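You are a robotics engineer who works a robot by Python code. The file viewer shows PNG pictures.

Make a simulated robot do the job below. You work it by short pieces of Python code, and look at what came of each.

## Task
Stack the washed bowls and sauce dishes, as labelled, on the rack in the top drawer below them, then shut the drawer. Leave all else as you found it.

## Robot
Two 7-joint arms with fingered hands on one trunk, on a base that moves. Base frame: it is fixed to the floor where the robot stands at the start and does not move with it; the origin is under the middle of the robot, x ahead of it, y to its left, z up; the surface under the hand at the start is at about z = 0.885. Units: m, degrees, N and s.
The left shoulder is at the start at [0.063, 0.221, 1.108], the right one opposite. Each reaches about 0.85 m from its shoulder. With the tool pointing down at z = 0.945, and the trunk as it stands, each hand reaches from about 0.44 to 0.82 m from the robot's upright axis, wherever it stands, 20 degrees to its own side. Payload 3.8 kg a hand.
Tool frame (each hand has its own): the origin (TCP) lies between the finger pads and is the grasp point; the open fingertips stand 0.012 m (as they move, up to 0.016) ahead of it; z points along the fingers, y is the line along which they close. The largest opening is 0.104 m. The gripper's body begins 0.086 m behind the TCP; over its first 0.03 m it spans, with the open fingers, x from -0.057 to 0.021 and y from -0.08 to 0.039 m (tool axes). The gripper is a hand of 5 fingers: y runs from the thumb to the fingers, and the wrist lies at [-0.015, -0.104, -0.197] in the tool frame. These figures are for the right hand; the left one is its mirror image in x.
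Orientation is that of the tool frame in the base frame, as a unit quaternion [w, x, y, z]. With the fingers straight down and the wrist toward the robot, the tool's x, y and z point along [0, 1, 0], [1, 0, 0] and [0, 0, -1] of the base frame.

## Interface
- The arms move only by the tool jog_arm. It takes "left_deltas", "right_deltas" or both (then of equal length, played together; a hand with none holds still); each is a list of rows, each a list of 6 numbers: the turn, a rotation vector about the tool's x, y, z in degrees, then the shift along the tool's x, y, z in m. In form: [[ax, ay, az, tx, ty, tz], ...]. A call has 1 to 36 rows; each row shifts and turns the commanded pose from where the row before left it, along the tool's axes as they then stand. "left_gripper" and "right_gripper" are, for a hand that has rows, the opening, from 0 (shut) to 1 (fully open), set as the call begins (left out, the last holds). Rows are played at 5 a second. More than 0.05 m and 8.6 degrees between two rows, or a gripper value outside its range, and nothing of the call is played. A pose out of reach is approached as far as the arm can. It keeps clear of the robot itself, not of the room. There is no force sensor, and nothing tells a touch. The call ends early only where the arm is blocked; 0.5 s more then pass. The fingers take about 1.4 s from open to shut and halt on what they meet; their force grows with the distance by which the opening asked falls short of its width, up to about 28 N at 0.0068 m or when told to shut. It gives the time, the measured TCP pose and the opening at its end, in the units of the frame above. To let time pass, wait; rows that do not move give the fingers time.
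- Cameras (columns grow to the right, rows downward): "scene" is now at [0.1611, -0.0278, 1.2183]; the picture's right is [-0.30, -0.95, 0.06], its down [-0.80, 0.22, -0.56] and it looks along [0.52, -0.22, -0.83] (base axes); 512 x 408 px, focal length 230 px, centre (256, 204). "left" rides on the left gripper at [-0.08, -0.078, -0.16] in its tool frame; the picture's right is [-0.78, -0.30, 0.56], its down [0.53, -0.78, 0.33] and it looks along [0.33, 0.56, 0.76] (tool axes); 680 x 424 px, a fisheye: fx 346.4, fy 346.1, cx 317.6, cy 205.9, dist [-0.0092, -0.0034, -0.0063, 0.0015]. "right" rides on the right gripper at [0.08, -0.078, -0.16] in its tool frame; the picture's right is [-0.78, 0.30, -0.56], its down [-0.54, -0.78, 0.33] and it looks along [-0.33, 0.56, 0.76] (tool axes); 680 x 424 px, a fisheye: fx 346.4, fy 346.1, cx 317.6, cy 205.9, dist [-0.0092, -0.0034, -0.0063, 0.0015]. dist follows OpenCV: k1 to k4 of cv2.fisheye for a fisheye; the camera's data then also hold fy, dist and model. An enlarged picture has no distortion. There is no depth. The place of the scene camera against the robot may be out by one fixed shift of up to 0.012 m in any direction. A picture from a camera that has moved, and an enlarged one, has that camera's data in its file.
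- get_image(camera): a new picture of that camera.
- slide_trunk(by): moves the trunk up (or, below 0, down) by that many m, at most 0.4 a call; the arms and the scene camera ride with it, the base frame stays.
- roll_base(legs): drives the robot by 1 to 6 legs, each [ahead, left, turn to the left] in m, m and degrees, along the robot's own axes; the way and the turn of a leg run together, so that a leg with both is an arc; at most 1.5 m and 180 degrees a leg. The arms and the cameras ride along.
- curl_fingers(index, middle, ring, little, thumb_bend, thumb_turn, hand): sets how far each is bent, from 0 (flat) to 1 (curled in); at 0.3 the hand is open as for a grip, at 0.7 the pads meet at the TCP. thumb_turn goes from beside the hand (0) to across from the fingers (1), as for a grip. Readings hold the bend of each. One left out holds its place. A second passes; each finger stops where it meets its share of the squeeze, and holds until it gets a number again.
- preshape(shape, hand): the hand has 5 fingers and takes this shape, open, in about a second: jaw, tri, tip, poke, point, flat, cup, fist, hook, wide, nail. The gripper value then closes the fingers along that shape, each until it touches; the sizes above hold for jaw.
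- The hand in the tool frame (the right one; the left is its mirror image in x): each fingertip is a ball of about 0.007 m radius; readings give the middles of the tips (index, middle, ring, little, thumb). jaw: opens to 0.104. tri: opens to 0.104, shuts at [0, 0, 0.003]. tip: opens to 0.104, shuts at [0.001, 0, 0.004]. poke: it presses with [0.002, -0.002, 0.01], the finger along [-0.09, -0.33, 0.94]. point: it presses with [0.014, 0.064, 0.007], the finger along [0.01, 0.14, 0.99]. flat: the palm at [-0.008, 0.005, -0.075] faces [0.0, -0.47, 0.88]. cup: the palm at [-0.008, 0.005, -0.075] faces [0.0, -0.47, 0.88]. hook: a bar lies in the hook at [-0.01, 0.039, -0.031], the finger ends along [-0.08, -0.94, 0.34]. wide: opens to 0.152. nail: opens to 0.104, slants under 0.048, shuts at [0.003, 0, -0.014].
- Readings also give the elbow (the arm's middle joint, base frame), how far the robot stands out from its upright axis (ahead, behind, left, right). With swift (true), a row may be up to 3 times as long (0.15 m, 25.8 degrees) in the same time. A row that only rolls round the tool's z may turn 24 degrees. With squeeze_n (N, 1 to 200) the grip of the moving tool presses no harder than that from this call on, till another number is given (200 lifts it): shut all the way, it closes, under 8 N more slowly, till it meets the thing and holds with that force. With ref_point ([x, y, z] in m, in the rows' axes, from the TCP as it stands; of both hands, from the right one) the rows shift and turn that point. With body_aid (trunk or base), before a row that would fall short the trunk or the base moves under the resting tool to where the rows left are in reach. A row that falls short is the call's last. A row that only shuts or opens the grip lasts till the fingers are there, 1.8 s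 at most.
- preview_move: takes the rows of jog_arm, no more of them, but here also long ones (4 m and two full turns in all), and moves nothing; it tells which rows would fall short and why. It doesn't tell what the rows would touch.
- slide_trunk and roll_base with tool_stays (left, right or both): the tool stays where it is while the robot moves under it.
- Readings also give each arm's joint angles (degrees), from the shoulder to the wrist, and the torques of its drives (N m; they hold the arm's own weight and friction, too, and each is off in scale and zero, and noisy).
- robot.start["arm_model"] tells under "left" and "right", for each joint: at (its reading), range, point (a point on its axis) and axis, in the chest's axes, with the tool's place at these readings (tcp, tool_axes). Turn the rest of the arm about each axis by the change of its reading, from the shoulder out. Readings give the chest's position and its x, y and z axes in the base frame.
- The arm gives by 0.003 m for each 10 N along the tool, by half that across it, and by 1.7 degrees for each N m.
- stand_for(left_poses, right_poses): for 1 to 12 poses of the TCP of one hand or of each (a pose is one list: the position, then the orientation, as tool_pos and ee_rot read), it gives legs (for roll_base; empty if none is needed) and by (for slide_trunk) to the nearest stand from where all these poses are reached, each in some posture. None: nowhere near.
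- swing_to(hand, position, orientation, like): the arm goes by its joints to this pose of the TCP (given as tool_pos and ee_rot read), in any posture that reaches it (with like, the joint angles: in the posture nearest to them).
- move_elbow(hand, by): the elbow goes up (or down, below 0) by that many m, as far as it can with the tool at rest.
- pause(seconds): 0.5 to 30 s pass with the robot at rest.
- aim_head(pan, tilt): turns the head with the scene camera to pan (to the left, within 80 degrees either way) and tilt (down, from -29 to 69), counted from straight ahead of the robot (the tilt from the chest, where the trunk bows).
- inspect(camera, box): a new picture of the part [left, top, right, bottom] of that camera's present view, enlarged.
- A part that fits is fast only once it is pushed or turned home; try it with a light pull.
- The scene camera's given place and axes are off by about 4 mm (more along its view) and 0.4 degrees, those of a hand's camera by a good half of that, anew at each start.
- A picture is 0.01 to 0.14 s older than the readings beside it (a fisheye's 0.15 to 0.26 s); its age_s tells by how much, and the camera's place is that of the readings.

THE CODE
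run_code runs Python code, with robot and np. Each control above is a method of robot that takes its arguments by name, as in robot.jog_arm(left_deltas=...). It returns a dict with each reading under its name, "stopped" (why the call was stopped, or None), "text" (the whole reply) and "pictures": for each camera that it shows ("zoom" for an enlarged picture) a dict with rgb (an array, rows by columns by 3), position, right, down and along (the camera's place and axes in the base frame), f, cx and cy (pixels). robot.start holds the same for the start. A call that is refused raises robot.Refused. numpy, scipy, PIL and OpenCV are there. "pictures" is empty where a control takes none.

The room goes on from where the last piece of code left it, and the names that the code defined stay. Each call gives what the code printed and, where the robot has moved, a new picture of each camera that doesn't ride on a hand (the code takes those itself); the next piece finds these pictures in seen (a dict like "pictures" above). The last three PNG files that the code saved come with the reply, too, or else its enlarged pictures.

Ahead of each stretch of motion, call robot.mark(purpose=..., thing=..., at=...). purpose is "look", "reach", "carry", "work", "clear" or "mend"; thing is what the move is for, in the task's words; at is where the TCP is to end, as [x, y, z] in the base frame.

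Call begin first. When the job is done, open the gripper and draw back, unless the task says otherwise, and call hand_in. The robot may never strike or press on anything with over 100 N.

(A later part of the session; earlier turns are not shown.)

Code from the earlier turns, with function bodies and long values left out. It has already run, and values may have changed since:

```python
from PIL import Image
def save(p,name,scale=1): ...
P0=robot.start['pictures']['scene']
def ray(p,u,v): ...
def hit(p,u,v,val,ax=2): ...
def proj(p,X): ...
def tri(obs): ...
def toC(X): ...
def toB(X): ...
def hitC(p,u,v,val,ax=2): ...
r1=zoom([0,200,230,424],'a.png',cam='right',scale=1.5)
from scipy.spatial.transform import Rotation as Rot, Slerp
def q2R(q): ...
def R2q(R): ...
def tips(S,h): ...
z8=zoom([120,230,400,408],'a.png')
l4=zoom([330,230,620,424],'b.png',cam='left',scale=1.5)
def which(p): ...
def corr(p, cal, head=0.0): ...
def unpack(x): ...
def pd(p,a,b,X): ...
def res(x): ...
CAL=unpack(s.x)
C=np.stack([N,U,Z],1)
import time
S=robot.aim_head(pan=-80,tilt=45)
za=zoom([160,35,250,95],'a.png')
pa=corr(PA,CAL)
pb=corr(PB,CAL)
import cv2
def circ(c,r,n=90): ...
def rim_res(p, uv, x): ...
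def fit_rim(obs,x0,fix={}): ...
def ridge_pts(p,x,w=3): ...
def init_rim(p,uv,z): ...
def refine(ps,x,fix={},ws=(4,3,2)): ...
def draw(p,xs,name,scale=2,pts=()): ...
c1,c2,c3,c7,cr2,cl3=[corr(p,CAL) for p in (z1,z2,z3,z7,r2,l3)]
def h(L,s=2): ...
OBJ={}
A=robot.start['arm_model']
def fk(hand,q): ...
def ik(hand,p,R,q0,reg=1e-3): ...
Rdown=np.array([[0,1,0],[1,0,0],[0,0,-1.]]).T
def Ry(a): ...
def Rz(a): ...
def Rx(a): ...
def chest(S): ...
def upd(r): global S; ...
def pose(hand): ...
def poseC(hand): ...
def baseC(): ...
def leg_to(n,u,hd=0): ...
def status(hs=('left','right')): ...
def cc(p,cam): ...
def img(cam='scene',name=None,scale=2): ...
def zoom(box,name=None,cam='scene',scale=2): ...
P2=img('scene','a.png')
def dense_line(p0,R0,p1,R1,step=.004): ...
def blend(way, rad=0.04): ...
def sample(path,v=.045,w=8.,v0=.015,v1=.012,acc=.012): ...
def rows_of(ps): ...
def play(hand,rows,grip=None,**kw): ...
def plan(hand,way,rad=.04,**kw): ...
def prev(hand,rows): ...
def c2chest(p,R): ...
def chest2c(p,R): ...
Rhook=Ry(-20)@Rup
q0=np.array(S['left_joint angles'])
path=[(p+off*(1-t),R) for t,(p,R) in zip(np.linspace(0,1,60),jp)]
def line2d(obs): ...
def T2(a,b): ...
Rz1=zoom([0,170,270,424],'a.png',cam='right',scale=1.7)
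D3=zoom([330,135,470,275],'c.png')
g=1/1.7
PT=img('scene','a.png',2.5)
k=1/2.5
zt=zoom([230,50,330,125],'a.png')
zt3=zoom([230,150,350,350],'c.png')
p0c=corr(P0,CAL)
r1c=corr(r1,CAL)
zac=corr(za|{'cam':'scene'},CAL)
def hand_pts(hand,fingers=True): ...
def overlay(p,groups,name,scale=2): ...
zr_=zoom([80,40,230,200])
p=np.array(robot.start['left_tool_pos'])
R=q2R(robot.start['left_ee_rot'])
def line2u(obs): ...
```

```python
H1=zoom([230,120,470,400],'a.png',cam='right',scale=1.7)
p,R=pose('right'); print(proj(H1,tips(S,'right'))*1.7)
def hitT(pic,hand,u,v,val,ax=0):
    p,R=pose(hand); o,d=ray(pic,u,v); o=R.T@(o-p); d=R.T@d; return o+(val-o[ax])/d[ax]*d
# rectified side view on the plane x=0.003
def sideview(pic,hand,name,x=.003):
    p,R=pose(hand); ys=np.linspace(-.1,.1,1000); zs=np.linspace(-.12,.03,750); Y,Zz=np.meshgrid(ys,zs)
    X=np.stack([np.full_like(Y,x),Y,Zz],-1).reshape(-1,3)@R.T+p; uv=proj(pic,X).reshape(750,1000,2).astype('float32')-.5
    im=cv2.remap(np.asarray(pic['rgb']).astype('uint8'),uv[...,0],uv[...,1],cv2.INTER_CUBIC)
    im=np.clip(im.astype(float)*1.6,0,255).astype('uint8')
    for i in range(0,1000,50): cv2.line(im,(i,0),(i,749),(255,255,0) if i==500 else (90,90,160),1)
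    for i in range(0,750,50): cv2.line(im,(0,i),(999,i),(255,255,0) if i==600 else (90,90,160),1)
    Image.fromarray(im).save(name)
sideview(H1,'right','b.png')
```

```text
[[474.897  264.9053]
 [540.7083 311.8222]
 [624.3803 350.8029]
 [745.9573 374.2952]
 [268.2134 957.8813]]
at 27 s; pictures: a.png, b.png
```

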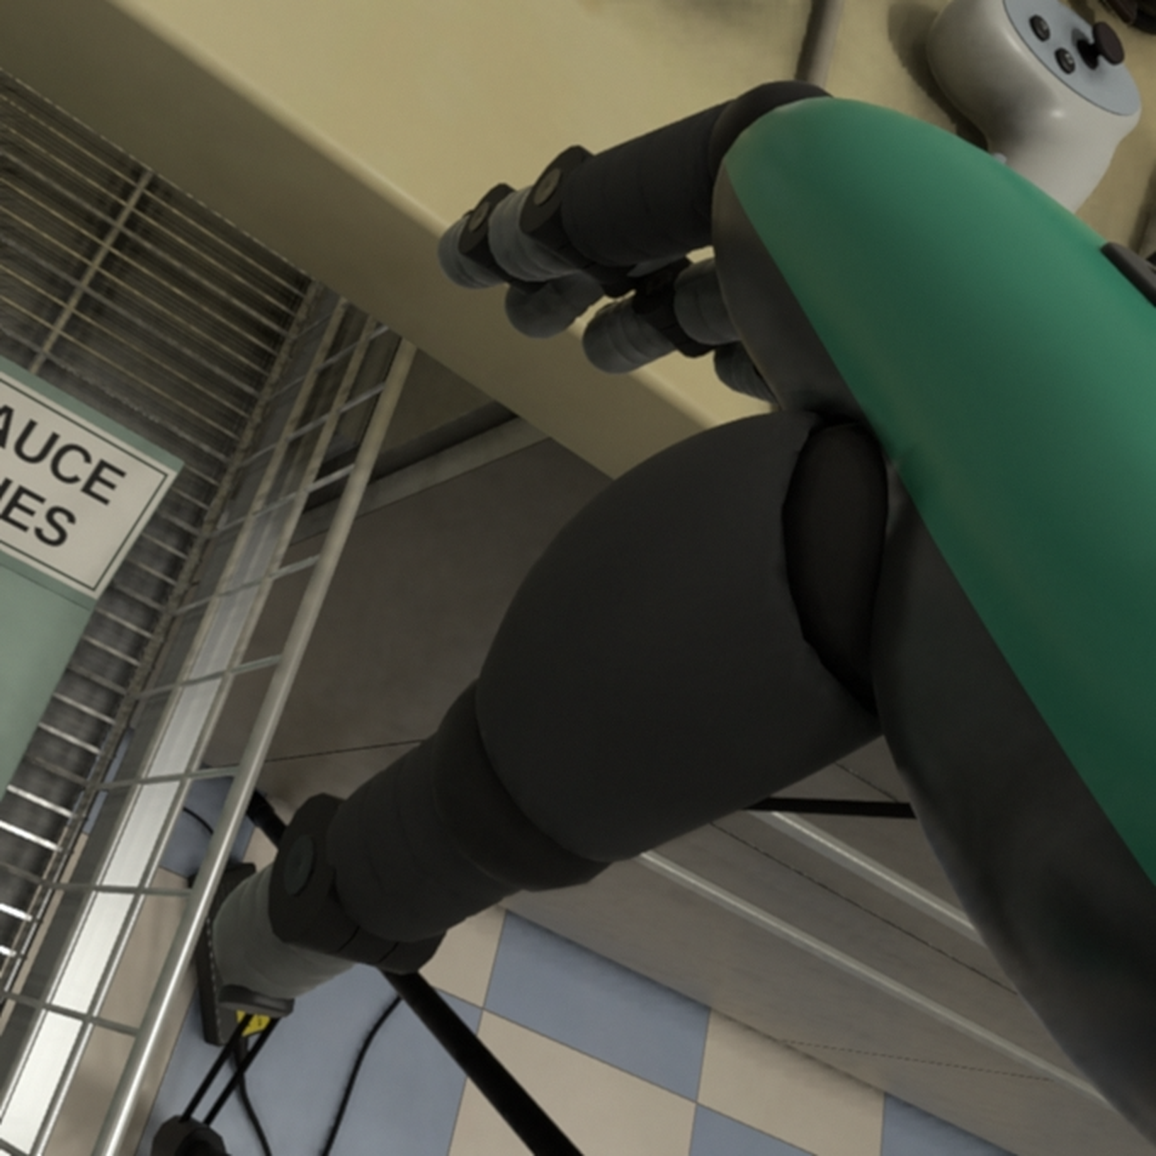

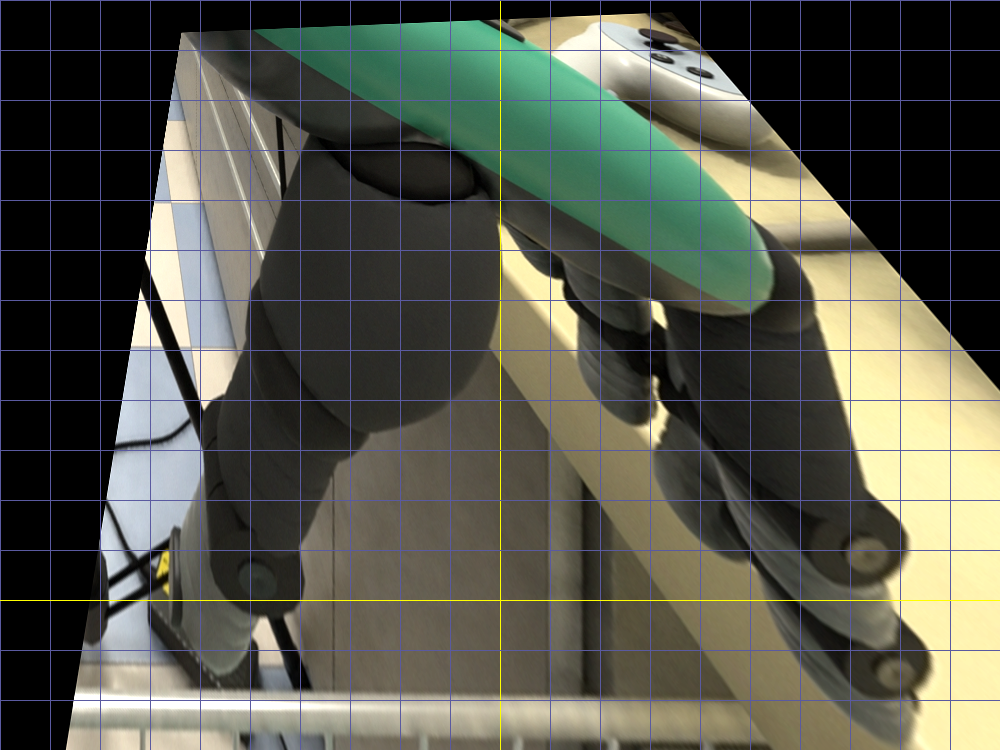

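```python
print('thumb IP',hitT(H1,'right',297*g,868*g,.009),'idx DIP',hitT(H1,'right',480*g,214*g,.0135),'PIP',hitT(H1,'right',547*g,185*g,.0145))
RU={1:.447,2:.318,3:.189,4:.060,5:-.069}
def shoulder(st,hand):
    return np.r_[st[:2],0]+Rz(st[2])@np.array([.063,.221 if hand=='left' else -.221,1.108])
def waist_n(st):
    c=np.array([[.165,.135,0],[.165,-.135,0],[-.1,.135,0],[-.1,-.135,0]])@Rz(st[2]).T; return st[0]+c[:,0].max()
for hd in (0,-20,-30,-45,-60,-75,-90):
    st=np.array([0,0,hd]); n0=.19-.022-waist_n(st); print(hd,'axis n',round(n0,3),'left sh',shoulder(np.array([n0,0,hd]),'left')[:2])
for k_,x in OBJ.items(): print(k_,x[:3])
```

```text
thumb IP [ 0.009  -0.0512 -0.0155] idx DIP [ 0.0135  0.0585 -0.0085] PIP [ 0.0145  0.0515 -0.0307]
0 axis n 0.003 left sh [0.066 0.221]
-20 axis n -0.033 left sh [0.1016 0.1861]
-30 axis n -0.042 left sh [0.1227 0.1599]
-45 axis n -0.044 left sh [0.1567 0.1117]
-60 axis n -0.031 left sh [0.1915 0.0559]
-75 axis n -0.005 left sh [ 0.2247 -0.0037]
-90 axis n 0.033 left sh [ 0.254 -0.063]
W [0.692  0.0493 0.941 ]
dA [0.5979 0.0854 0.9112]
fu [0.8561 0.184  0.9458]
L1 [0.5598 0.988  0.9432]
dL [0.5632 0.8373 0.9148]
F [0.5611 0.5068 0.9438]
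W2 [0.7227 0.7813 0.943 ]
Bf [0.6698 0.6385 0.943 ]
G [0.8764 0.765  0.943 ]
Red [0.9565 0.9443 0.946 ]
Wb [0.9142 0.5537 0.943 ]
Wm [0.7023 0.4377 0.943 ]
Bf2 [0.8657 0.3623 0.943 ]
Grey [0.6035 0.2758 0.943 ]
dB [ 0.8753 -0.0749  0.911 ]
dC [ 0.6588 -0.1311  0.911 ]
Rb [ 0.7172 -0.9195  0.943 ]
dR [ 0.5697 -0.9722  0.911 ]
at 27 s; pictures: none, as the robot has not moved
```

```python
def jac(hand,q):
    P,R,pp,aa=fk(hand,q); J=np.zeros((6,7))
    for i in range(7): J[:3,i]=np.cross(aa[i],P-pp[i]); J[3:,i]=aa[i]
    return P,R,J,pp
def track(hand,q,poses,W=np.ones(7),kn=0.,qn=None):
    q=np.array(q,float); rg=np.array(A[hand]['range']); out=[]
    for p,R in poses:
        for it in range(6):
            P,Rr,J,pp=jac(hand,q); e=np.r_[p-P,Rot.from_matrix(R@Rr.T).as_rotvec()]
            if it>0 and np.linalg.norm(e)<2e-4: break
            Wi=np.diag(1/W); Jp=Wi@J.T@np.linalg.inv(J@Wi@J.T+1e-5*np.eye(6)); dq=Jp@e
            if it==0 and kn: dq+=(np.eye(7)-Jp@J)@(kn*np.radians(qn-q))
            q=np.clip(q+np.degrees(np.clip(dq,-.3,.3)),rg[:,0],rg[:,1])
        out.append(q.copy())
    return np.array(out)
ps=[c2chest(p,R) for p,R in sample(path)]
print(track('left',q0,ps)[-1].round(1),'actual [46.3,35.1,-70.9,102.1,-28.8,-61.8,-92.4]')
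ps2=[c2chest(np.array([n,.312,.842]),Rhook) for n in np.linspace(.511,.208,20)]
print(track('left',[51.3,36.8,-67.9,96.7,-22.2,-54.5,-94.7],ps2)[-1].round(1),'actual [23.1,55.5,-85.0,140.0,-57.1,-85.1,-86.6]')
for k_ in ('Grey','Wm','F','W','dA','dC','fu','Wb'):
    x,e,n=refine([P2],OBJ[k_],{2:OBJ[k_][2]},ws=(2,2,1.5)); print(k_,((x-OBJ[k_])*1000).round(1),round(e,2),n)
```

```text
[ 46.5  35.4 -71.6 101.5 -29.3 -61.3 -91.2] actual [46.3,35.1,-70.9,102.1,-28.8,-61.8,-92.4]
[ 22.5  55.9 -84.5 140.4 -56.8 -84.7 -86.9] actual [23.1,55.5,-85.0,140.0,-57.1,-85.1,-86.6]
Grey [ 1.8 -1.   0.   0.6] 0.26 [86]
Wm [-2.6 -2.   0.  -2.5] 0.26 [83]
F [ 0.1  0.3  0.  -0.8] 0.26 [80]
W [-2.9 -2.   0.  -2.6] 0.26 [90]
dA [-0.5 -1.6  0.  -2.3] 0.25 [87]
dC [-1.  -1.7  0.  -3.3] 0.25 [82]
fu [-2.5 -2.3  0.  -1.8] 0.26 [89]
Wb [-3.4 -2.9  0.  -4.2] 0.25 [88]
at 27 s; pictures: none, as the robot has not moved
```

```python
ZC={}
for hand in('left','right'):
    P,R,pp,aa=fk(hand,np.zeros(7)); ZC[hand]=(P,R,pp,aa); print(hand,P,'\n',pp,'\n',aa.round(3))
print('wine',hitC(c1,510/2,395/2,.885),'green',hitC(c1,715/2,390/2,.885),'oil',hitC(c1,885/2,200/2,.885),'charger',hitC(c2,465/2,275/2,.885))
print('kettle',hitC(P2,825/2,105/2,.885),'tea',hitC(P2,725/2,98/2,.885),'pad',hitC(p0c,358,105,.9),'strip',hitC(p0c,415,120,.9),'cord',hitC(p0c,326,110,.889),hitC(p0c,345,150,.889))
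print('noodles',hitC(zt,170/2,520/2,.9),'coil',hitC(zt,290/2,670/2,.885),'scale',hitC(zt,480/2,305/2,.9),'pot',hitC(PT,545*k,210*k,.885))
```

```text
left [ 0.0046  0.206  -0.8402] 
 [[ 0.0397  0.1521  0.0002]
 [ 0.0397  0.2211  0.0002]
 [ 0.0397  0.2211 -0.0874]
 [ 0.0693  0.2211 -0.2918]
 [ 0.0398  0.2211 -0.3968]
 [ 0.0398  0.2211 -0.6198]
 [ 0.0398  0.2211 -0.6748]] 
 [[ 0. -1.  0.]
 [ 1.  0.  0.]
 [-0.  0.  1.]
 [-0. -1.  0.]
 [-0.  0.  1.]
 [-0. -1.  0.]
 [-0.  0.  1.]]
right [ 0.0047 -0.2061 -0.8403] 
 [[ 0.0397 -0.1521  0.0002]
 [ 0.0397 -0.2211  0.0002]
 [ 0.0398 -0.2211 -0.0873]
 [ 0.0694 -0.2212 -0.2918]
 [ 0.0399 -0.2211 -0.3968]
 [ 0.04   -0.2212 -0.6199]
 [ 0.0399 -0.2211 -0.6749]] 
 [[ 0. -1.  0.]
 [-1.  0. -0.]
 [ 0. -0. -1.]
 [ 0. -1.  0.]
 [ 0. -0. -1.]
 [ 0. -1.  0.]
 [ 0. -0. -1.]]
wine [0.7075 1.0883 0.885 ] green [0.7543 0.9803 0.885 ] oil [1.0187 1.117  0.885 ] charger [0.9932 0.7905 0.885 ]
kettle [ 0.9481 -0.3927  0.885 ] tea [ 0.9848 -0.222   0.885 ] pad [ 0.6546 -0.2868  0.9   ] strip [ 0.5956 -0.407   0.9   ] cord [ 0.6503 -0.2083  0.889 ] [ 0.5098 -0.2148  0.889 ]
noodles [ 0.6754 -0.7202  0.9   ] coil [ 0.5608 -0.6681  0.885 ] scale [ 0.8382 -1.1748  0.9   ] pot [ 0.9233 -0.7797  0.885 ]
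at 27 s; pictures: none, as the robot has not moved
```

```python
def rod(a,t):
    c,s=np.cos(t),np.sin(t); x,y,z=a; k=1-c
    return np.array([[c+x*x*k,x*y*k-z*s,x*z*k+y*s],[y*x*k+z*s,c+y*y*k,y*z*k-x*s],[z*x*k-y*s,z*y*k+x*s,c+z*z*k]])
RG=np.array(A['left']['range'],float)
def fk(hand,q):
    P0_,R0z,pp,aa=ZC[hand]; R=np.eye(3); t=np.zeros(3); pts=np.empty((7,3)); axs=np.empty((7,3)); q=np.radians(q)
    for i in range(7):
        pts[i]=R@pp[i]+t; axs[i]=R@aa[i]; Ri=rod(aa[i],q[i]); t=t+R@(pp[i]-Ri@pp[i]); R=R@Ri
    return R@P0_+t,R@R0z,pts,axs
def rvec(R):
    v=np.array([R[2,1]-R[1,2],R[0,2]-R[2,0],R[1,0]-R[0,1]])/2; s=np.linalg.norm(v); c=(np.trace(R)-1)/2
    return v if s<1e-9 else v/s*np.arctan2(s,c)
def jac(hand,q):
    P,R,pp,aa=fk(hand,q); return P,R,np.vstack([np.cross(aa,P-pp).T,aa.T]),pp
def step_to(hand,q,p,R,its=8):
    q=np.array(q,float)
    for it in range(its):
        P,Rr,J,pp=jac(hand,q); e=np.r_[p-P,rvec(R@Rr.T)]
        if np.linalg.norm(e)<2e-4: break
        act=np.ones(7,bool)
        for _ in range(3):
            Ja=J*act; dq=Ja.T@np.linalg.solve(Ja@Ja.T+2e-5*np.eye(6),e); m=abs(dq).max()
            if m>.25: dq*=.25/m
            qn=q+np.degrees(dq); bad=((qn<RG[:,0])&(dq<0)|(qn>RG[:,1])&(dq>0))&act
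            if not bad.any(): break
            act&=~bad
        q=np.clip(qn,RG[:,0],RG[:,1])
    P,Rr,_,_=fk(hand,q); return q,np.linalg.norm(p-P)+.1*np.linalg.norm(rvec(R@Rr.T))
CH0=(np.array([.0242,0,1.1155]),Ry(10.68))   # chest in robot frame
def chestC(st,ch=None):
    ch=ch or CH0; return np.r_[st[:2],0]+Rz(st[2])@ch[0],Rz(st[2])@ch[1]
def Rg(psi,tilt=0,side=0): return Rz(psi)@Ry(-tilt)@Rx(side)@Rdown
def hand_spheres(hand,op=.124):
    m=1 if hand=='right' else -1; a=np.array([0,.6018,.7987]); W=np.array([-.015,-.1044,-.1973]); y=op/2+.007
    L=[(*W,.036),(*(W+a*.03),.034),(*(W+a*.055),.034),(*(W+a*.08),.033),(.084,-.085,-.169,.019),(.05,-.084,-.168,.012),
       (-.015,-.02,-.1,.03),(-.003,.01,-.082,.02),(-.035,.005,-.085,.02),(0,.032,-.066,.014),(-.02,.032,-.066,.014),(-.04,.028,-.07,.013),
       (0,-.028,-.065,.02),(0,-y+.022,-.04,.013),(0,-y+.010,-.018,.011),(0,-y,-.002,.008)]
    for x,dz in((.006,0),(-.011,0),(-.028,-.004)): L+=[(x,y,-.001+dz,.008),(x,y-.002,-.013+dz,.009),(x,y-.011,-.034+dz,.01)]
    L+=[(-.044,y-.004,-.022,.008),(-.044,y-.016,-.045,.009)]
    L=np.array(L); L[:,0]*=m; return L
def arm_spheres(hand,q,cp,cR,op=.124):
    P,R,pp,aa=fk(hand,q); sh,el,wr=pp[1],pp[3],pp[5]; out=[]
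    for t in(.3,.55,.8): out.append([*(sh+(el-sh)*t),.052])
    out+=[[*(el+aa[3]*s),.05] for s in(-.02,.02)]
    f0=pp[4]
    for t,r in((-.25,.035),(0,.03),(.2,.028),(.4,.028),(.6,.028),(.8,.028)): out.append([*(f0+(wr-f0)*t),r])
    out+=[[*(wr+aa[5]*s),.029] for s in(-.018,.018)]
    H=hand_spheres(hand,op); out=np.vstack([out,np.c_[H[:,:3]@R.T+P,H[:,3]]])
    out[:,:3]=out[:,:3]@cR.T+cp; return out
DN=0.0
def boxes():
    return {'counter':([.479,-2.7,.837],[1.1,1.14,.885]),'panel':([.224+DN,-.215,.555],[.243+DN,.592,.827]),'bar':([.19+DN,-.18,.789],[.224+DN,.555,.806]),
    'sideR':([.245+DN,-.175,.59],[.7,-.164,.734]),'sideL':([.245+DN,.542,.59],[.7,.553,.734]),'fwire':([.243+DN,-.17,.59],[.259+DN,.55,.734]),
    'tray':([.24+DN,-.17,.5],[.7,.55,.6]),'sign':([.475+DN,-.135,.5],[.515+DN,.515,.625]),'cabL':([.49,.592,0],[1.1,1.14,.84]),'cabR':([.49,-2.7,0],[1.1,-.215,.84]),
    'door':([.1,1.16,0],[1.2,1.4,2.]),'wall':([1.06,-2.7,0],[1.3,1.4,2.])}
CYL={'wine':(.7075,1.088,.035,1.2),'green':(.76,.98,.045,1.22),'oil':(1.02,1.117,.04,1.2),'kettle':(.948,-.393,.1,1.25),'tea':(.985,-.222,.08,.95),'pad':(.655,-.29,.07,.94),'strip':(.62,-.41,.08,.95),'pole':(.23,-.54,.04,2.),'noodles':(.675,-.72,.075,.93),'pot':(.92,-.78,.11,1.02)}
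ON=set(OBJ); STACK={k:[] for k in RU}; TOP={k:None for k in RU}
def clearance(sp,skip=(),tops=None,on=None):
    best=(9,None,None); X=sp[:,:3]; r=sp[:,3]
    for k,(lo,hi) in boxes().items():
        if k in skip: continue
        dd=np.maximum(np.array(lo)-X,X-np.array(hi)); d=np.linalg.norm(np.maximum(dd,0),axis=1)+np.minimum(dd.max(1),0)-r; i=d.argmin()
        if d[i]<best[0]: best=(d[i],k,i)
    cy=dict(CYL)
    for k in (ON if on is None else on): cy[k]=(OBJ[k][0],OBJ[k][1],OBJ[k][3]+.002,OBJ[k][2]+.002)
    for k,z in (TOP if tops is None else tops).items():
        if z: cy['s%d'%k]=(.366+DN,RU[k],.052 if k==5 else .0565,z+.002)
    for k,(a,b,rr,z) in cy.items():
        if k in skip: continue
        dd=np.c_[np.hypot(X[:,0]-a,X[:,1]-b)-rr,X[:,2]-z]; d=np.linalg.norm(np.maximum(dd,0),axis=1)+np.minimum(dd.max(1),0)-r; i=d.argmin()
        if d[i]<best[0]: best=(d[i],k,i)
    return best
def tcp_for(hand,c,R,xc=-.005):
    m=1 if hand=='right' else -1; return np.array(c)-R@np.array([xc*m,0,0])
# hand-only clearance by yaw
for hand in('left',):
  for ring,z,nm in((3,.655,'bowl1'),(3,.67,'bowl2'),(3,.685,'bowl3'),(5,.622,'dish1'),(5,.638,'dish3'),(5,.654,'dish5')):
    out=[]
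    for psi in range(-120,121,15):
        R=Rg(psi); H=hand_spheres(hand); sp=np.c_[H[:,:3]@R.T+tcp_for(hand,[.366,RU[3],z],R),H[:,3]]
        c=clearance(sp,skip=('tray',)); c2=clearance(sp,skip=tuple(boxes()),tops={2:.72},on=()); c4=clearance(sp,skip=tuple(boxes()),tops={4:.72},on=())
        out.append('%d:%.0f(%.0f,%.0f)'%(psi,c[0]*1000,c2[0]*1000,c4[0]*1000))
    print(hand,nm,' '.join(out))
```

```text
left bowl1 -120:16(9,-11) -105:40(-2,-8) -90:15(-4,-4) -75:-4(3,-5) -60:-16(17,4) -45:-19(31,18) -30:-14(34,34) -15:-1(29,49) 0:-5(26,51) 15:-4(20,43) 30:1(8,36) 45:13(-6,25) 60:31(-11,9) 75:32(-8,-2) 90:8(-4,-4) 105:-5(-5,3) 120:-6(4,17)
left bowl2 -120:16(9,-11) -105:40(-2,-8) -90:17(-4,-4) -75:0(3,-5) -60:-7(17,4) -45:-7(34,18) -30:-6(41,34) -15:3(36,50) 0:6(32,52) 15:6(22,45) 30:12(8,38) 45:22(-6,25) 60:38(-11,9) 75:30(-8,-2) 90:5(-4,-4) 105:-14(-5,3) 120:-21(4,17)
left bowl3 -120:16(9,-11) -105:40(-2,-8) -90:24(-4,-4) -75:12(3,-5) -60:8(17,4) -45:8(34,18) -30:8(49,34) -15:13(46,50) 0:14(40,56) 15:14(23,49) 30:19(8,39) 45:29(-6,25) 60:44(-11,9) 75:30(-8,-2) 90:5(-4,-4) 105:-14(-5,3) 120:-26(4,17)
left dish1 -120:19(9,-11) -105:40(-2,-8) -90:15(-4,-4) -75:-4(3,-5) -60:-16(7,4) -45:-19(13,18) -30:-14(23,34) -15:-11(26,48) 0:-17(23,51) 15:-16(20,43) 30:-8(8,36) 45:6(-6,25) 60:26(-11,9) 75:48(-8,-2) 90:33(-4,-4) 105:27(-5,3) 120:27(4,7)
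left dish3 -120:16(9,-11) -105:40(-2,-8) -90:15(-4,-4) -75:-4(3,-5) -60:-16(17,4) -45:-19(24,18) -30:-14(27,34) -15:-10(26,48) 0:-16(23,51) 15:-15(20,43) 30:-7(8,36) 45:7(-6,25) 60:27(-11,9) 75:38(-8,-2) 90:19(-4,-4) 105:11(-5,3) 120:11(4,17)
left dish5 -120:16(9,-11) -105:40(-2,-8) -90:15(-4,-4) -75:-4(3,-5) -60:-16(17,4) -45:-19(31,18) -30:-14(33,34) -15:-1(29,49) 0:-5(26,51) 15:-5(20,43) 30:1(8,36) 45:13(-6,25) 60:31(-11,9) 75:32(-8,-2) 90:9(-4,-4) 105:-4(-5,3) 120:-5(4,17)
at 27 s; pictures: none, as the robot has not moved
```

```python
from scipy.optimize import brentq
def aik(hand,p,R,sw):
    P0_,R0z,pp,aa=ZC[hand]; m=1 if hand=='left' else -1
    sh=pp[1]; e=pp[3]-sh; w=pp[5]-sh; Wt=R0z.T@(pp[5]-P0_); v=p+R@Wt-sh; d=np.linalg.norm(v)
    wv=lambda a:e+rod(np.array([0,-1.,0]),np.radians(a))@(w-e)
    if not np.linalg.norm(wv(144))<d<np.linalg.norm(wv(12)): return []
    q4=brentq(lambda a:np.linalg.norm(wv(a))-d,12,144); w0=wv(q4)/d; v=v/d
    e0=np.cross(np.array([0,1.,0]),w0); e0/=np.linalg.norm(e0)
    if e0[0]>0 and q4<90 or (e0@np.array([0,0,-1.])<0): e0=-e0
    dn=np.array([0.185,0,-.983]); dn=dn-v*(dn@v); dn/=np.linalg.norm(dn); e1=rod(v,np.radians(sw*m))@dn
    Rs=np.stack([v,e1,np.cross(v,e1)],1)@np.stack([w0,e0,np.cross(w0,e0)],1).T
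    a=Rot.from_matrix(Rs).as_euler('YXZ',degrees=True); wr=lambda x:(np.array(x)+180)%360-180
    Rw=(Rs@rod(np.array([0,-1.,0]),np.radians(q4))).T@R@R0z.T; b=Rot.from_matrix(Rw).as_euler('ZYZ',degrees=True); out=[]
    for a_ in (a,wr([a[0]+180,180-a[1],a[2]+180])):
        q=np.array([-a_[0],m*a_[1],m*a_[2],q4,m*b[0],-b[1],m*b[2]])
        if (q>=RG[:,0]).all() and (q<=RG[:,1]).all(): out.append(q)
    return out
def G_R(hand,psi,sig=18,tilt=0):
    m=1 if hand=='left' else -1
    return Rz(psi)@Rx(-m*sig)@Ry(-tilt)@Rdown
R=G_R('left',0); print('wrist offset',R@np.array([.015,-.1044,-.1973]))
def sweep(hand,st,c,R,**kw):
    cp,cR=chestC(np.array(st,float)); p=tcp_for(hand,c,R); out=[]
    for sw in range(-15,121,15):
        for q in aik(hand,cR.T@(p-cp),cR.T@R,sw)[:1]:
            cl=clearance(arm_spheres(hand,q,cp,cR),**kw); out.append((sw,cl,q))
    return out
def show(o): return ' '.join('%d:%.0f%s'%(sw,c[0]*1000,'' if c[0]>.012 else '('+c[1]+str(c[2])+')') for sw,c,q in o)
o=sweep('left',(0,.19,0),[.366,.19,.655],G_R('left',-45),skip=('tray',)); print(o[3][2],fk('left',o[3][2])[2][3])
for st in((-.02,.62,-65),(-.03,.15,-60)):
    print(st,shoulder(np.array(st),'left'))
    for ring in RU:
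        for psi in(-35,-55):
            print(' ring',ring,psi,show(sweep('left',st,[.366,RU[ring],.655 if ring<5 else .622],G_R('left',psi),skip=('tray',))))
```

```text
wrist offset [-0.1044  0.0752  0.183 ]
[ 11.6559  26.9477 -37.5614 111.4101  40.5891 -58.2402  -1.2703] [ 0.117   0.3374 -0.258 ]
(-0.02, 0.62, -65) [0.2069 0.6563 1.108 ]
 ring 1 -35 0:5(panel9) 15:17 30:17 45:17 60:17 75:17 90:17 105:17 120:17
 ring 1 -55 0:16 15:16 30:16 45:16 60:16 75:16 90:16 105:16 120:16
 ring 2 -35 -15:-30(panel8) 0:-27(panel7) 15:7(panel7) 30:19 45:19 60:20 75:11(counter5) 90:20 105:20 120:20
 ring 2 -55 -15:-35(panel7) 0:-12(panel7) 15:22 30:31 45:31 60:29 75:11(counter5) 90:25 105:32 120:32
 ring 3 -35 -15:-35(panel7) 0:-42(panel5) 15:-12(panel4) 30:19 45:19 60:12 75:11(counter5) 90:12(F5) 105:20 120:20
 ring 3 -55 -15:-39(bar5) 0:-30(panel4) 15:-12(panel4) 30:31 45:31 60:9(counter3) 75:3(counter5) 90:5(F5) 105:22 120:32
 ring 4 -35 -15:-22(panel5) 0:-19(panel5) 15:-9(panel4) 30:19 45:19 60:20 75:20 90:20 105:20 120:20
 ring 4 -55 -15:-20(panel5) 0:-10(panel4) 15:0(panel4) 30:30 45:31 60:31 75:32 90:32 105:32 120:32
 ring 5 -35 
 ring 5 -55 
(-0.03, 0.15, -60) [0.1929 0.2059 1.108 ]
 ring 1 -35 15:-36(panel7) 30:-26(panel8) 45:-13(panel8) 60:-3(panel9) 75:8(panel9) 90:17
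 ring 1 -55 30:-26(panel7) 45:-11(panel7) 60:4(panel8) 75:16 90:16
 ring 2 -35 0:-36(panel7) 15:-32(panel8) 75:9(panel9) 90:19
 ring 2 -55 30:-21(panel8) 45:-14(panel8) 60:2(panel8) 75:21 90:31
 ring 3 -35 60:3(panel9) 75:13 90:19
 ring 3 -55 45:-6(panel8) 60:8(panel8) 75:25 90:31
 ring 4 -35 15:-9(panel9) 30:-4(panel9) 45:7(panel8) 60:19 75:19 90:19 105:19
 ring 4 -55 15:-17(panel8) 30:-9(panel8) 45:4(panel7) 60:26 75:31 90:31 105:31
 ring 5 -35 -15:-23(bar8) 0:-35(panel8) 15:-31(panel7) 30:-28(panel5) 45:7(panel4) 60:16 75:16 90:16 105:16 120:16
 ring 5 -55 -15:-26(bar7) 0:-33(panel7) 15:-36(panel6) 30:-32(panel5) 45:-7(panel4) 60:25 75:25 90:25 105:25 120:25
at 27 s; pictures: none, as the robot has not moved
```

```python
l4c=corr(l4,CAL)
for z in (.1,.2,.3):
    print(z,[toB(hitC(l4c,a/1.5,b/1.5,z))[:2].round(2) for a,b in [(412,640),(468,680),(495,800),(570,915),(655,1018)]],[toB(hitC(r1c,a/1.5,b/1.5,z))[:2].round(2) for a,b in [(580,495),(500,630),(400,765),(160,1010)]])
print([toB(hitC(pa,a/2,b/2,.15))[:2].round(2) for a,b in[(120,812),(148,788)]],[toB(hitC(pb,a/2,b/2,.15))[:2].round(2) for a,b in[(890,765),(950,812)]])
def pick_opts(k,st,hand='left',sig=18,tilt=0,dz=-.004):
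    sh=shoulder(np.array(st,float),hand); c=OBJ[k][:3]+[0,0,dz]; az=np.degrees(np.arctan2(c[1]-sh[1],c[0]-sh[0])); m=1 if hand=='left' else -1
    print(k,'dist %.3f az %.0f'%(np.hypot(*(c-sh)[:2]),az))
    for dp in(-40,-20,0,30):
        o=sweep(hand,st,c,G_R(hand,az+m*dp,sig,tilt),skip=(k,))
        if o: print('   psi %.0f'%(az+m*dp),show(o),'q4',o[0][2][3].round())
for k_ in('G','Wb','L1','W2','dL','F','Bf','Wm','Grey','Bf2'): pick_opts(k_,(-.02,.62,-65))
pick_opts('Red',(0,.76,-75),sig=25,tilt=3)
```

```text
0.1 [array([0.15, 0.3 ]), array([0.11, 0.27]), array([0.03, 0.3 ]), array([-0.03,  0.29]), array([-0.09,  0.27])] [array([ 0.14, -0.29]), array([ 0.02, -0.29]), array([-0.07, -0.28]), array([-0.2 , -0.21])]
0.2 [array([0.17, 0.28]), array([0.14, 0.25]), array([0.07, 0.28]), array([0.01, 0.27]), array([-0.04,  0.26])] [array([ 0.17, -0.28]), array([ 0.07, -0.28]), array([-0.02, -0.27]), array([-0.13, -0.21])]
0.3 [array([0.19, 0.26]), array([0.16, 0.24]), array([0.1 , 0.26]), array([0.05, 0.26]), array([0.  , 0.24])] [array([ 0.2 , -0.27]), array([ 0.11, -0.27]), array([ 0.03, -0.26]), array([-0.07, -0.21])]
[array([-0.92,  0.31]), array([-0.87,  0.34])] [array([-0.89, -0.37]), array([-1.  , -0.32])]
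G dist 0.678 az 9
   psi -11 -15:23 0:23 15:23 30:23 45:23 60:23 75:23 90:23 105:23 120:23 q4 32.0
   psi 9 -15:29 0:29 15:29 30:29 45:29 60:29 75:29 90:29 105:29 120:29 q4 55.0
   psi 39 -15:38 0:38 15:39 30:44 45:44 60:44 75:44 90:44 105:44 120:44 q4 66.0
Wb dist 0.715 az -8
   psi -8 -15:44 0:44 15:44 30:44 45:44 60:44 75:44 90:44 105:44 120:44 q4 30.0
   psi 22 -15:36 0:44 15:44 30:44 45:44 60:44 75:44 90:44 105:44 120:44 q4 49.0
L1 dist 0.484 az 43
   psi 3 15:44 30:44 45:44 60:44 q4 94.0
   psi 23 0:44 15:44 30:44 45:44 60:44 q4 106.0
   psi 43 -15:44 0:44 15:44 30:44 45:44 60:44 q4 114.0
   psi 73 -15:35 0:35 15:35 30:35 45:35 60:35 q4 121.0
W2 dist 0.531 az 14
   psi -26 0:17 15:17 30:17 45:17 60:17 75:17 90:17 105:17 120:17 q4 81.0
   psi -6 -15:9(counter4) 0:13 15:22 30:22 45:22 60:22 75:22 90:22 105:22 120:22 q4 94.0
   psi 14 -15:2(counter5) 0:12 15:23 30:23 45:23 60:23 75:23 90:23 105:23 120:23 q4 103.0
   psi 44 -15:2(counter5) 0:11(counter5) 15:27 30:28 45:28 60:28 75:28 90:28 105:28 120:28 q4 110.0
dL dist 0.400 az 27
   psi -13 15:15 30:15 45:15 60:15 75:15 q4 115.0
   psi 7 15:15 30:15 45:15 60:15 75:15 q4 125.0
   psi 27 0:15 15:15 30:15 45:15 60:15 75:15 q4 133.0
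   psi 57 -15:8(L138) 0:8(L138) 15:8(L138) 30:8(L138) 45:8(L138) 60:8(L138) 75:8(L138) q4 139.0
F dist 0.384 az -23
   psi -63 30:15 45:15 60:15 75:15 90:15 105:15 120:15 q4 118.0
   psi -43 15:20 30:20 45:20 60:20 75:20 90:20 105:20 120:20 q4 128.0
   psi -23 15:24 30:24 45:24 60:24 75:24 90:24 105:24 120:24 q4 136.0
   psi 7 -15:-15(panel4) 30:30 45:30 60:30 75:30 90:30 105:30 120:30 q4 142.0
Bf dist 0.463 az -2
   psi -42 15:14 30:37 45:44 60:44 75:44 90:44 105:44 120:44 q4 100.0
   psi -22 0:10(counter5) 15:24 30:44 45:44 60:44 75:44 90:44 105:44 120:44 q4 111.0
   psi -2 -15:18 0:25 15:36 30:37 45:37 60:37 75:37 90:37 105:37 120:37 q4 119.0
   psi 28 -15:13 0:13 15:13 30:13 45:13 60:13 75:13 90:13 105:13 120:13 q4 126.0
Wm dist 0.542 az -24
   psi -64 -15:-4(F5) 0:16 15:17 30:26 45:38 60:38 75:38 90:39 105:39 120:39 q4 78.0
   psi -44 -15:1(F6) 0:9(counter3) 15:8(counter4) 30:12(counter4) 45:28 60:28 75:28 90:28 105:28 120:28 q4 91.0
   psi -24 -15:4(F6) 0:2(counter5) 15:2(counter5) 30:11(counter4) 45:24 60:25 75:25 90:25 105:25 120:25 q4 101.0
   psi 6 -15:24 0:16 15:3(counter5) 30:12 45:17 60:44 75:44 90:44 105:44 120:44 q4 107.0
Grey dist 0.550 az -44
   psi -84 -15:29 0:2(F5) 15:-9(F5) 30:6(F5) 45:37 60:44 75:44 90:44 105:44 120:44 q4 75.0
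   psi -64 -15:34 0:6(F6) 15:1(F6) 30:14 45:31 60:44 75:44 90:44 105:44 120:44 q4 88.0
   psi -44 -15:44 0:25 15:4(F6) 30:10(F6) 45:19 60:44 75:44 90:44 105:44 120:44 q4 98.0
   psi -14 -15:41 0:44 15:26 30:10(counter3) 45:14 60:44 75:44 90:44 105:44 120:44 q4 105.0
Bf2 dist 0.721 az -24
   psi -24 -15:44 0:44 15:44 30:44 45:44 60:44 75:44 90:44 105:44 120:44 q4 20.0
   psi 6 -15:39 0:35 15:39 30:44 45:44 60:44 75:44 90:44 105:44 120:44 q4 45.0
Red dist 0.751 az 15
   psi 45 -15:-17(green11) 0:-16(green11) 15:-15(green11) 30:-15(green10) 45:-18(green10) 60:-20(green10) 75:-21(green10) 90:-22(green10) 105:-21(green10) 120:-20(green10) q4 37.0
at 27 s; pictures: none, as the robot has not moved
```

```python
def cur_chest():
    cp,cR=chest(S); return toC(cp),C.T@cR
def simulate(hand,ps,q=None,cc_=None,skip=(),op=.124,verbose=True,load=None,**kw):
    cp,cR=cc_ or cur_chest(); q=np.array(S[hand+'_joint angles'] if q is None else q,float); worst=(9,None,None,None); emax=0; Q=[q]; lw=(9,None,None)
    for i,(a,b) in enumerate(zip(ps[:-1],ps[1:])):
        for t in(.5,1):
            p=a[0]+(b[0]-a[0])*t; R=b[1] if t==1 else a[1]@Rot.from_rotvec(rvec(a[1].T@b[1])*t).as_matrix()
            q,e=step_to(hand,q,cR.T@(p-cp),cR.T@R); emax=max(emax,e)
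            c=clearance(arm_spheres(hand,q,cp,cR,op),skip=skip,**kw)
            if c[0]<worst[0]: worst=(*c,i)
            if load is not None:
                L=np.c_[load[:,:3]@R.T+p,load[:,3]]; c=clearance(L,skip=skip,**kw)
                if c[0]<lw[0]: lw=(c[0],c[1],i)
        Q.append(q)
    Q=np.array(Q); el=cp+cR@fk(hand,q)[2][3]; mg=np.minimum(Q-RG[:,0],RG[:,1]-Q).min(0)
    if verbose: print('  rows %d clear %.0f %s sph %s row %s | load %.0f %s %s| err %.1f | lim j%d %.0f | dq %.0f | q'%(len(ps)-1,worst[0]*1000,*worst[1:],lw[0]*1000,lw[1],lw[2],emax*1000,mg.argmin()+1,mg.min(),abs(np.diff(Q,axis=0)).max()),q.round(),'elb',el.round(2))
    return q,worst,emax,lw,Q
def interp_R(R0,R1,t): return R0@Rot.from_rotvec(Rot.from_matrix(R0.T@R1).as_rotvec()*t).as_matrix()
p0,R0_=poseC('left'); Rready=G_R('left',35)
print(np.degrees(Rot.from_matrix(Rready@R0_.T).as_rotvec()))
way=[(p0+[.003,0,-.031],R0_,.004),(np.array([.165,.36,.812]),R0_,.02),(np.array([.14,.58,.85]),interp_R(R0_,Rready,.4),.05),(np.array([.236,.654,1.02]),Rready)]
ps=sample(blend([(p0,R0_)]+way),v0=.008)
qr,w,e,_,Q=simulate('left',ps,skip=('bar','panel','fwire','counter'),op=.03); print(Q[::3].round())
hookp=np.array([[-.008,.033,-.016,.009],[.0106,.0365,-.01,.009],[.028,.031,-.015,.009],[.046,.056,-.017,.009],[-.05,.0485,-.042,.009],[.01,.058,-.02,.01],[.01,.064,-.045,.01]])
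for i,(p,R) in enumerate(ps[:20]):
    print(i,p.round(3),[(round(c[0],3),c[1],c[2]) for c in [clearance(np.c_[hookp[:,:3]@R.T+p,hookp[:,3]]),clearance(arm_spheres('left',Q[i],*cur_chest())[:25])]])
print(robot.preview_move(left_deltas=rows_of(ps)[:36])['text'])
```

```text
[122.365   24.2715 -76.2685]
  rows 24 clear 118 sideL sph 29 row 8 | load 9000 None None| err 81.0 | lim j2 0 | dq 32 | q [  19.  147.  -50.  120. -161.   -9.  -38.] elb [-0.1   0.57  1.34]
[[  23.   56.  -85.  140.  -57.  -85.  -87.]
 [  20.   60.  -88.  137.  -63.  -83.  -78.]
 [  19.   92.  -92.  144.  -71.  -71.  -73.]
 [  17.  117.  -90.  141.  -83.  -56.  -65.]
 [  15.  134.  -83.  136.  -94.  -47.  -61.]
 [  22.  146.  -75.  135. -106.  -30.  -58.]
 [  35.  147.  -64.  131. -161.  -13.  -19.]
 [  23.  147.  -53.  123. -161.  -10.  -31.]
 [  19.  147.  -50.  120. -161.   -9.  -38.]]
0 [0.208 0.311 0.842] [(np.float64(-0.01), 'bar', np.int64(1)), (np.float64(0.018), 'bar', np.int64(23))]
1 [0.209 0.311 0.832] [(np.float64(-0.017), 'bar', np.int64(2)), (np.float64(0.019), 'bar', np.int64(23))]
2 [0.21  0.313 0.811] [(np.float64(0.002), 'panel', np.int64(3)), (np.float64(0.03), 'bar', np.int64(23))]
3 [0.186 0.338 0.812] [(np.float64(0.004), 'bar', np.int64(2)), (np.float64(0.048), 'bar', np.int64(23))]
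4 [0.164 0.373 0.814] [(np.float64(0.018), 'bar', np.int64(1)), (np.float64(0.068), 'bar', np.int64(22))]
5 [0.16  0.403 0.819] [(np.float64(0.021), 'bar', np.int64(1)), (np.float64(0.07), 'bar', np.int64(22))]
6 [0.157 0.433 0.825] [(np.float64(0.024), 'bar', np.int64(1)), (np.float64(0.072), 'bar', np.int64(22))]
7 [0.153 0.463 0.83 ] [(np.float64(0.028), 'bar', np.int64(1)), (np.float64(0.073), 'bar', np.int64(22))]
8 [0.15  0.492 0.835] [(np.float64(0.032), 'bar', np.int64(1)), (np.float64(0.075), 'bar', np.int64(22))]
9 [0.147 0.522 0.84 ] [(np.float64(0.035), 'bar', np.int64(1)), (np.float64(0.077), 'bar', np.int64(22))]
10 [0.144 0.55  0.846] [(np.float64(0.039), 'bar', np.int64(1)), (np.float64(0.089), 'bar', np.int64(22))]
11 [0.146 0.569 0.856] [(np.float64(0.05), 'bar', np.int64(1)), (np.float64(0.101), 'bar', np.int64(23))]
12 [0.151 0.583 0.868] [(np.float64(0.064), 'bar', np.int64(1)), (np.float64(0.112), 'panel', np.int64(22))]
13 [0.158 0.593 0.882] [(np.float64(0.066), 'panel', np.int64(1)), (np.float64(0.116), 'panel', np.int64(22))]
14 [0.167 0.6   0.897] [(np.float64(0.072), 'panel', np.int64(1)), (np.float64(0.123), 'panel', np.int64(23))]
15 [0.175 0.607 0.912] [(np.float64(0.083), 'panel', np.int64(1)), (np.float64(0.132), 'panel', np.int64(23))]
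16 [0.184 0.614 0.928] [(np.float64(0.098), 'panel', np.int64(1)), (np.float64(0.145), 'panel', np.int64(23))]
17 [0.192 0.62  0.943] [(np.float64(0.115), 'panel', np.int64(1)), (np.float64(0.162), 'panel', np.int64(23))]
18 [0.201 0.627 0.958] [(np.float64(0.133), 'panel', np.int64(2)), (np.float64(0.172), 'panel', np.int64(23))]
19 [0.21  0.634 0.974] [(np.float64(0.153), 'panel', np.int64(1)), (np.float64(0.182), 'panel', np.int64(23))]
left hand would fall short: row 18, 19, 20, 21, 22, 23 (row 18: joint 2, 5 at its end (1 is at the shoulder); short by 0.02 m and 8.0 degrees; another posture of the arm reaches the last pose; with body_aid the robot looks for a place from which the rows are in reach)
left fingertips at the last pose, as now bent (base frame): [[0.414, 0.591, 1.037], [0.412, 0.606, 1.026], [0.401, 0.622, 1.025], [0.416, 0.648, 1.022], [0.441, 0.567, 1.075]]
at 27 s; pictures: scene
```

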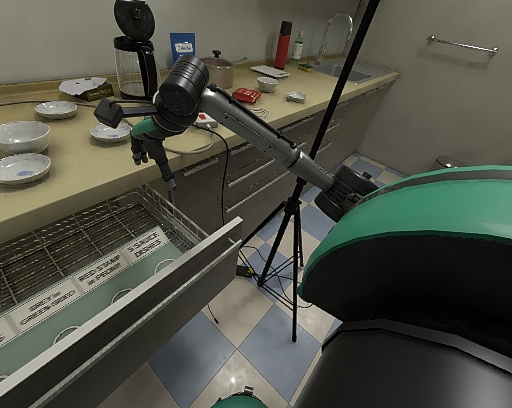

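```python
cp,cR=cur_chest()
def hookclear(q):
    P,R,pp,aa=fk('left',q); p=cp+cR@P; R=cR@R
    a=clearance(np.c_[hookp[:,:3]@R.T+p,hookp[:,3]]); b=clearance(arm_spheres('left',q,cp,cR)[:25]); return min(a[0],b[0]),p,cp+cR@pp[3]
for end,Rend in [([.16,.33,.812],R0_),([.14,.33,.825],Ry(-15)@R0_),([.12,.33,.87],Ry(-30)@R0_)]:
    ps=sample(blend([(p0,R0_),(p0+[.003,0,-.032],R0_,.004),(np.array([.175,.32,.810]),R0_,.01),(np.array(end),Rend)]),v0=.008)
    qu,w,e,_,Q=simulate('left',ps,skip=('bar','panel','fwire','counter'),op=.03)
    for tgt,psi in[([.236,.654,1.02],35),([.28,.56,1.02],15),([.2,.6,1.04],20)]:
        qt=aik('left',*c2chest(np.array(tgt),G_R('left',psi)),45)
        if not qt: print('none'); continue
        qt=qt[0]; L=[hookclear(qu+(qt-qu)*t) for t in np.linspace(0,1,21)]
        print('   ',tgt,qt.round(),[int(l[0]*1000) for l in L[::2]],L[7][1].round(2),L[14][1].round(2))
```

```text
rows 5 clear 163 tray sph 22 row 1 | load 9000 None None| err 0.1 | lim j4 4 | dq 4 | q [ 17.  59. -91. 137. -68. -86. -79.] elb [-0.07  0.63  0.94]
    [0.236, 0.654, 1.02] [-11.  55.  62. 125.  66. -97.  41.] [21, -8, -24, -23, -9, 19, 48, 67, 106, 157, 211] [0.27 0.52 0.8 ] [0.27 0.63 0.87]
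    [0.28, 0.56, 1.02] [  8.  58.  39. 126.  71. -96.  36.] [21, -6, -21, -25, -12, 23, 58, 83, 115, 148, 198] [0.27 0.5  0.8 ] [0.3  0.57 0.87]
    [0.2, 0.6, 1.04] [-16.  55.  71. 131.  82. -99.  35.] [21, -7, -23, -28, -19, 9, 27, 54, 98, 152, 212] [0.26 0.52 0.8 ] [0.25 0.6  0.87]
  rows 7 clear 164 tray sph 22 row 1 | load 9000 None None| err 0.1 | lim j4 4 | dq 9 | q [ 16.  55. -94. 128. -86. -92. -73.] elb [-0.07  0.62  0.92]
    [0.236, 0.654, 1.02] [-11.  55.  62. 125.  66. -97.  41.] [27, -11, -13, -30, -26, 8, 43, 68, 106, 156, 211] [0.26 0.55 0.8 ] [0.26 0.65 0.86]
    [0.28, 0.56, 1.02] [  8.  58.  39. 126.  71. -96.  36.] [27, -9, -11, -33, -29, 12, 52, 79, 108, 144, 198] [0.27 0.53 0.8 ] [0.29 0.59 0.85]
    [0.2, 0.6, 1.04] [-16.  55.  71. 131.  82. -99.  35.] [27, -11, -15, -29, -24, 2, 26, 44, 91, 149, 212] [0.25 0.55 0.8 ] [0.24 0.63 0.86]
  rows 9 clear 164 tray sph 22 row 1 | load 9000 None None| err 0.0 | lim j4 4 | dq 11 | q [  16.   54.  -96.  126. -100.  -97.  -72.] elb [-0.07  0.62  0.92]
    [0.236, 0.654, 1.02] [-11.  55.  62. 125.  66. -97.  41.] [29, -16, -22, -26, -17, 13, 39, 69, 111, 157, 211] [0.26 0.56 0.83] [0.25 0.67 0.86]
    [0.28, 0.56, 1.02] [  8.  58.  39. 126.  71. -96.  36.] [29, -17, -24, -29, -19, 17, 42, 79, 107, 144, 198] [0.27 0.54 0.83] [0.29 0.61 0.86]
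    [0.2, 0.6, 1.04] [-16.  55.  71. 131.  82. -99.  35.] [29, -17, -22, -22, -15, 5, 28, 48, 93, 149, 212] [0.25 0.56 0.82] [0.24 0.64 0.86]
at 27 s; pictures: none, as the robot has not moved
```

```python
def swivel(hand,q):
    P,R,pp,aa=fk(hand,q); v=pp[5]-pp[1]; v/=np.linalg.norm(v); e=pp[3]-pp[1]; e-=v*(e@v); dn=np.array([.185,0,-.983]); dn-=v*(dn@v)
    return np.degrees(np.arctan2(np.cross(dn,e)@v,dn@e))*(1 if hand=='left' else -1)
rng=np.random.default_rng(0); best=[]
t0=time.time()
for it in range(260):
    psi=rng.uniform(0,35); end=np.array([rng.uniform(.24,.36),rng.uniform(.5,.62),1.02]); Re=G_R('left',psi)
    pit=rng.uniform(0,35); f1=rng.uniform(0,.4); f2=rng.uniform(.2,.7)
    Ra_=Ry(-pit)@interp_R(R0_,Re,f1); a=np.array([rng.uniform(.14,.18),rng.uniform(.2,.42),rng.uniform(.88,.95)])
    b=np.array([rng.uniform(.25,.4),rng.uniform(.25,.5),rng.uniform(.95,1.02)]); Rb_=interp_R(Ra_,Re,f2)
    way=[(p0+[.003,0,-.032],R0_,.004),(np.array([.168,.311,.810]),R0_,.012),(a,Ra_,.04),(b,Rb_,.06),(end,Re)]
    ps=sample(blend([(p0,R0_)]+way),v0=.008)
    q=np.array(S['left_joint angles']); Q=[]; ok=True; cm=9
    for i,(p,R) in enumerate(ps):
        q,e=step_to('left',q,cR.T@(p-cp),cR.T@R); Q.append(q)
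        if e>1e-3: ok=False;break
        if i>4: cm=min(cm,hookclear(q)[0])
    if not ok: continue
    Q=np.array(Q); mg=np.minimum(Q-RG[:,0],RG[:,1]-Q).min()
    best.append((cm,mg,swivel('left',q),abs(np.diff(Q,axis=0)).max(),len(ps),q.round(),way))
print(time.time()-t0,len(best))
good=sorted([b for b in best if b[0]>.012 and b[1]>1],key=lambda b:abs(b[2]-40)+b[4])
for b in good[:6]: print(np.round(b[:5],3),b[5],[w[0].round(2) for w in b[6][2:]])
```

```text
33.619834423065186 7
at 27 s; pictures: none, as the robot has not moved
```

```python
for b in best: print(np.round(b[:5],3),b[5],[w[0].round(2) for w in b[6][2:]])
def null_move(hand,q,dz,cpR=None):
    cp,cR=cpR or cur_chest(); P,R,pp,aa=fk(hand,q); z0=(cR@pp[3])[2]; q=np.array(q,float)
    for _ in range(200):
        _,_,J,pp=jac(hand,q); nv=np.linalg.svd(J)[2][-1]; z=(cR@pp[3])[2]
        if abs(z-z0-dz)<.002: break
        zz=(cR@fk(hand,q+nv)[2][3])[2]; sgn=np.sign((zz-z)*(z0+dz-z)); qn,e=step_to(hand,q+nv*sgn*1.0,P,R)
        if e>1e-3: break
        q=qn
    return q
way0=[(p0+[.003,0,-.032],R0_,.004),(np.array([.168,.311,.810]),R0_)]
qu=simulate('left',sample(blend([(p0,R0_)]+way0),v0=.008),skip=('bar','panel','fwire','counter'),op=.03)[0]; print(swivel('left',qu))
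# joint-space candidates through one via posture
res_=[]
for it in range(400):
    qt=aik('left',*c2chest(np.array([.28,.58,1.02]),G_R('left',20)),42)[0]
    vp=np.array([rng.uniform(.1,.25),rng.uniform(.25,.5),rng.uniform(.9,1.0)]); f1=rng.uniform(0,.5)
    vR=Ry(-rng.uniform(0,40))@interp_R(R0_,G_R('left',20),f1); qv=aik('left',*c2chest(vp,vR),rng.uniform(30,90))
    if not qv: continue
    qv=qv[0]; c=min([hookclear(qu+(qv-qu)*t)[0] for t in np.linspace(.1,1,8)]+[hookclear(qv+(qt-qv)*t)[0] for t in np.linspace(0,1,8)])
    res_.append((c,abs(qv-qu).max()+abs(qt-qv).max(),qv.round(),vp.round(2)))
for r_ in sorted([r_ for r_ in res_ if r_[0]>.012],key=lambda r_:r_[1])[:5]: print(r_)
```

```text
[ -0.011   0.001 135.257  29.454  29.   ] [  32.  142.  -36.  122.  -34.   26. -172.] [array([0.18, 0.4 , 0.9 ]), array([0.37, 0.27, 1.01]), array([0.28, 0.59, 1.02])]
[ -0.005   0.022 116.938  18.404  29.   ] [  36.  124.  -28.  117.  -49.   39. -172.] [array([0.16, 0.27, 0.91]), array([0.31, 0.31, 0.96]), array([0.3 , 0.54, 1.02])]
[  0.009   0.175 133.881  15.331  28.   ] [  43.  147.  -32.  141.  -73.   28. -115.] [array([0.14, 0.29, 0.91]), array([0.33, 0.42, 0.96]), array([0.24, 0.52, 1.02])]
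[  0.004   2.809 114.162  11.027  28.   ] [  44.  124.  -32.  125.  -58.   39. -159.] [array([0.14, 0.41, 0.88]), array([0.33, 0.36, 0.97]), array([0.28, 0.52, 1.02])]
[ -0.012   0.045 107.356  33.086  29.   ] [  50.  118.  -38.  115.  -55.   46. -172.] [array([0.16, 0.41, 0.88]), array([0.4 , 0.36, 1.01]), array([0.29, 0.58, 1.02])]
[ -0.001   0.379 136.708  43.976  29.   ] [  37.  147.  -30.  136.  -69.   25. -120.] [array([0.16, 0.31, 0.92]), array([0.35, 0.35, 0.95]), array([0.26, 0.54, 1.02])]
[  0.002   0.069 145.321  20.142  29.   ] [  17.  147.  -19.  123.  -40.   19. -152.] [array([0.16, 0.26, 0.94]), array([0.37, 0.4 , 0.98]), array([0.33, 0.52, 1.02])]
  rows 5 clear 167 tray sph 22 row 1 | load 9000 None None| err 0.1 | lim j4 4 | dq 3 | q [ 18.  54. -90. 136. -66. -87. -82.] elb [-0.06  0.62  0.92]
21.060360591419723
(np.float64(0.016285526372998474), np.float64(291.6691101875845), array([-39.,   7.,  19., 139., 146., -21.,  13.]), array([0.23, 0.44, 0.97]))
(np.float64(0.016676337426290266), np.float64(301.6142417504237), array([-59.,  -7.,  28., 137., 151., -40.,  25.]), array([0.13, 0.49, 0.91]))
at 27 s; pictures: none, as the robot has not moved
```

```python
print(S['stands out'])
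robot.mark(purpose='clear',thing='top drawer handle',at=toB([.168,.311,.81]).tolist())
play('left',plan('left',way0,v0=.008,v=.03))
robot.mark(purpose='reach',thing='plain bowl',at=toB([.561,.507,.94]).tolist())
upd(robot.aim_head(pan=20,tilt=42))
upd(robot.roll_base(legs=[leg_to(-.29,.42,-8)])); status(['left']); print(S['stands out'])
P4=img('scene','a.png',2.5)
```

```text
[0.611, 0.388, 0.499, 0.532]
t 32.9 base [-0.288   0.4226 -8.2589] chest [-0.264   0.4181  1.1149] stopped None
left [0.0479 0.5113 0.81  ] y [ 0.34 -0.05 -0.94] z [ 0.93 -0.13  0.35] open 0.0361 q [19.0, 54.2, -90.8, 136.0, -65.6, -87.5, -82.1] elb [-0.135  0.842  0.916]
[0.611, 0.348, 0.495, 0.532]
at 33 s; pictures: scene, a.png
```

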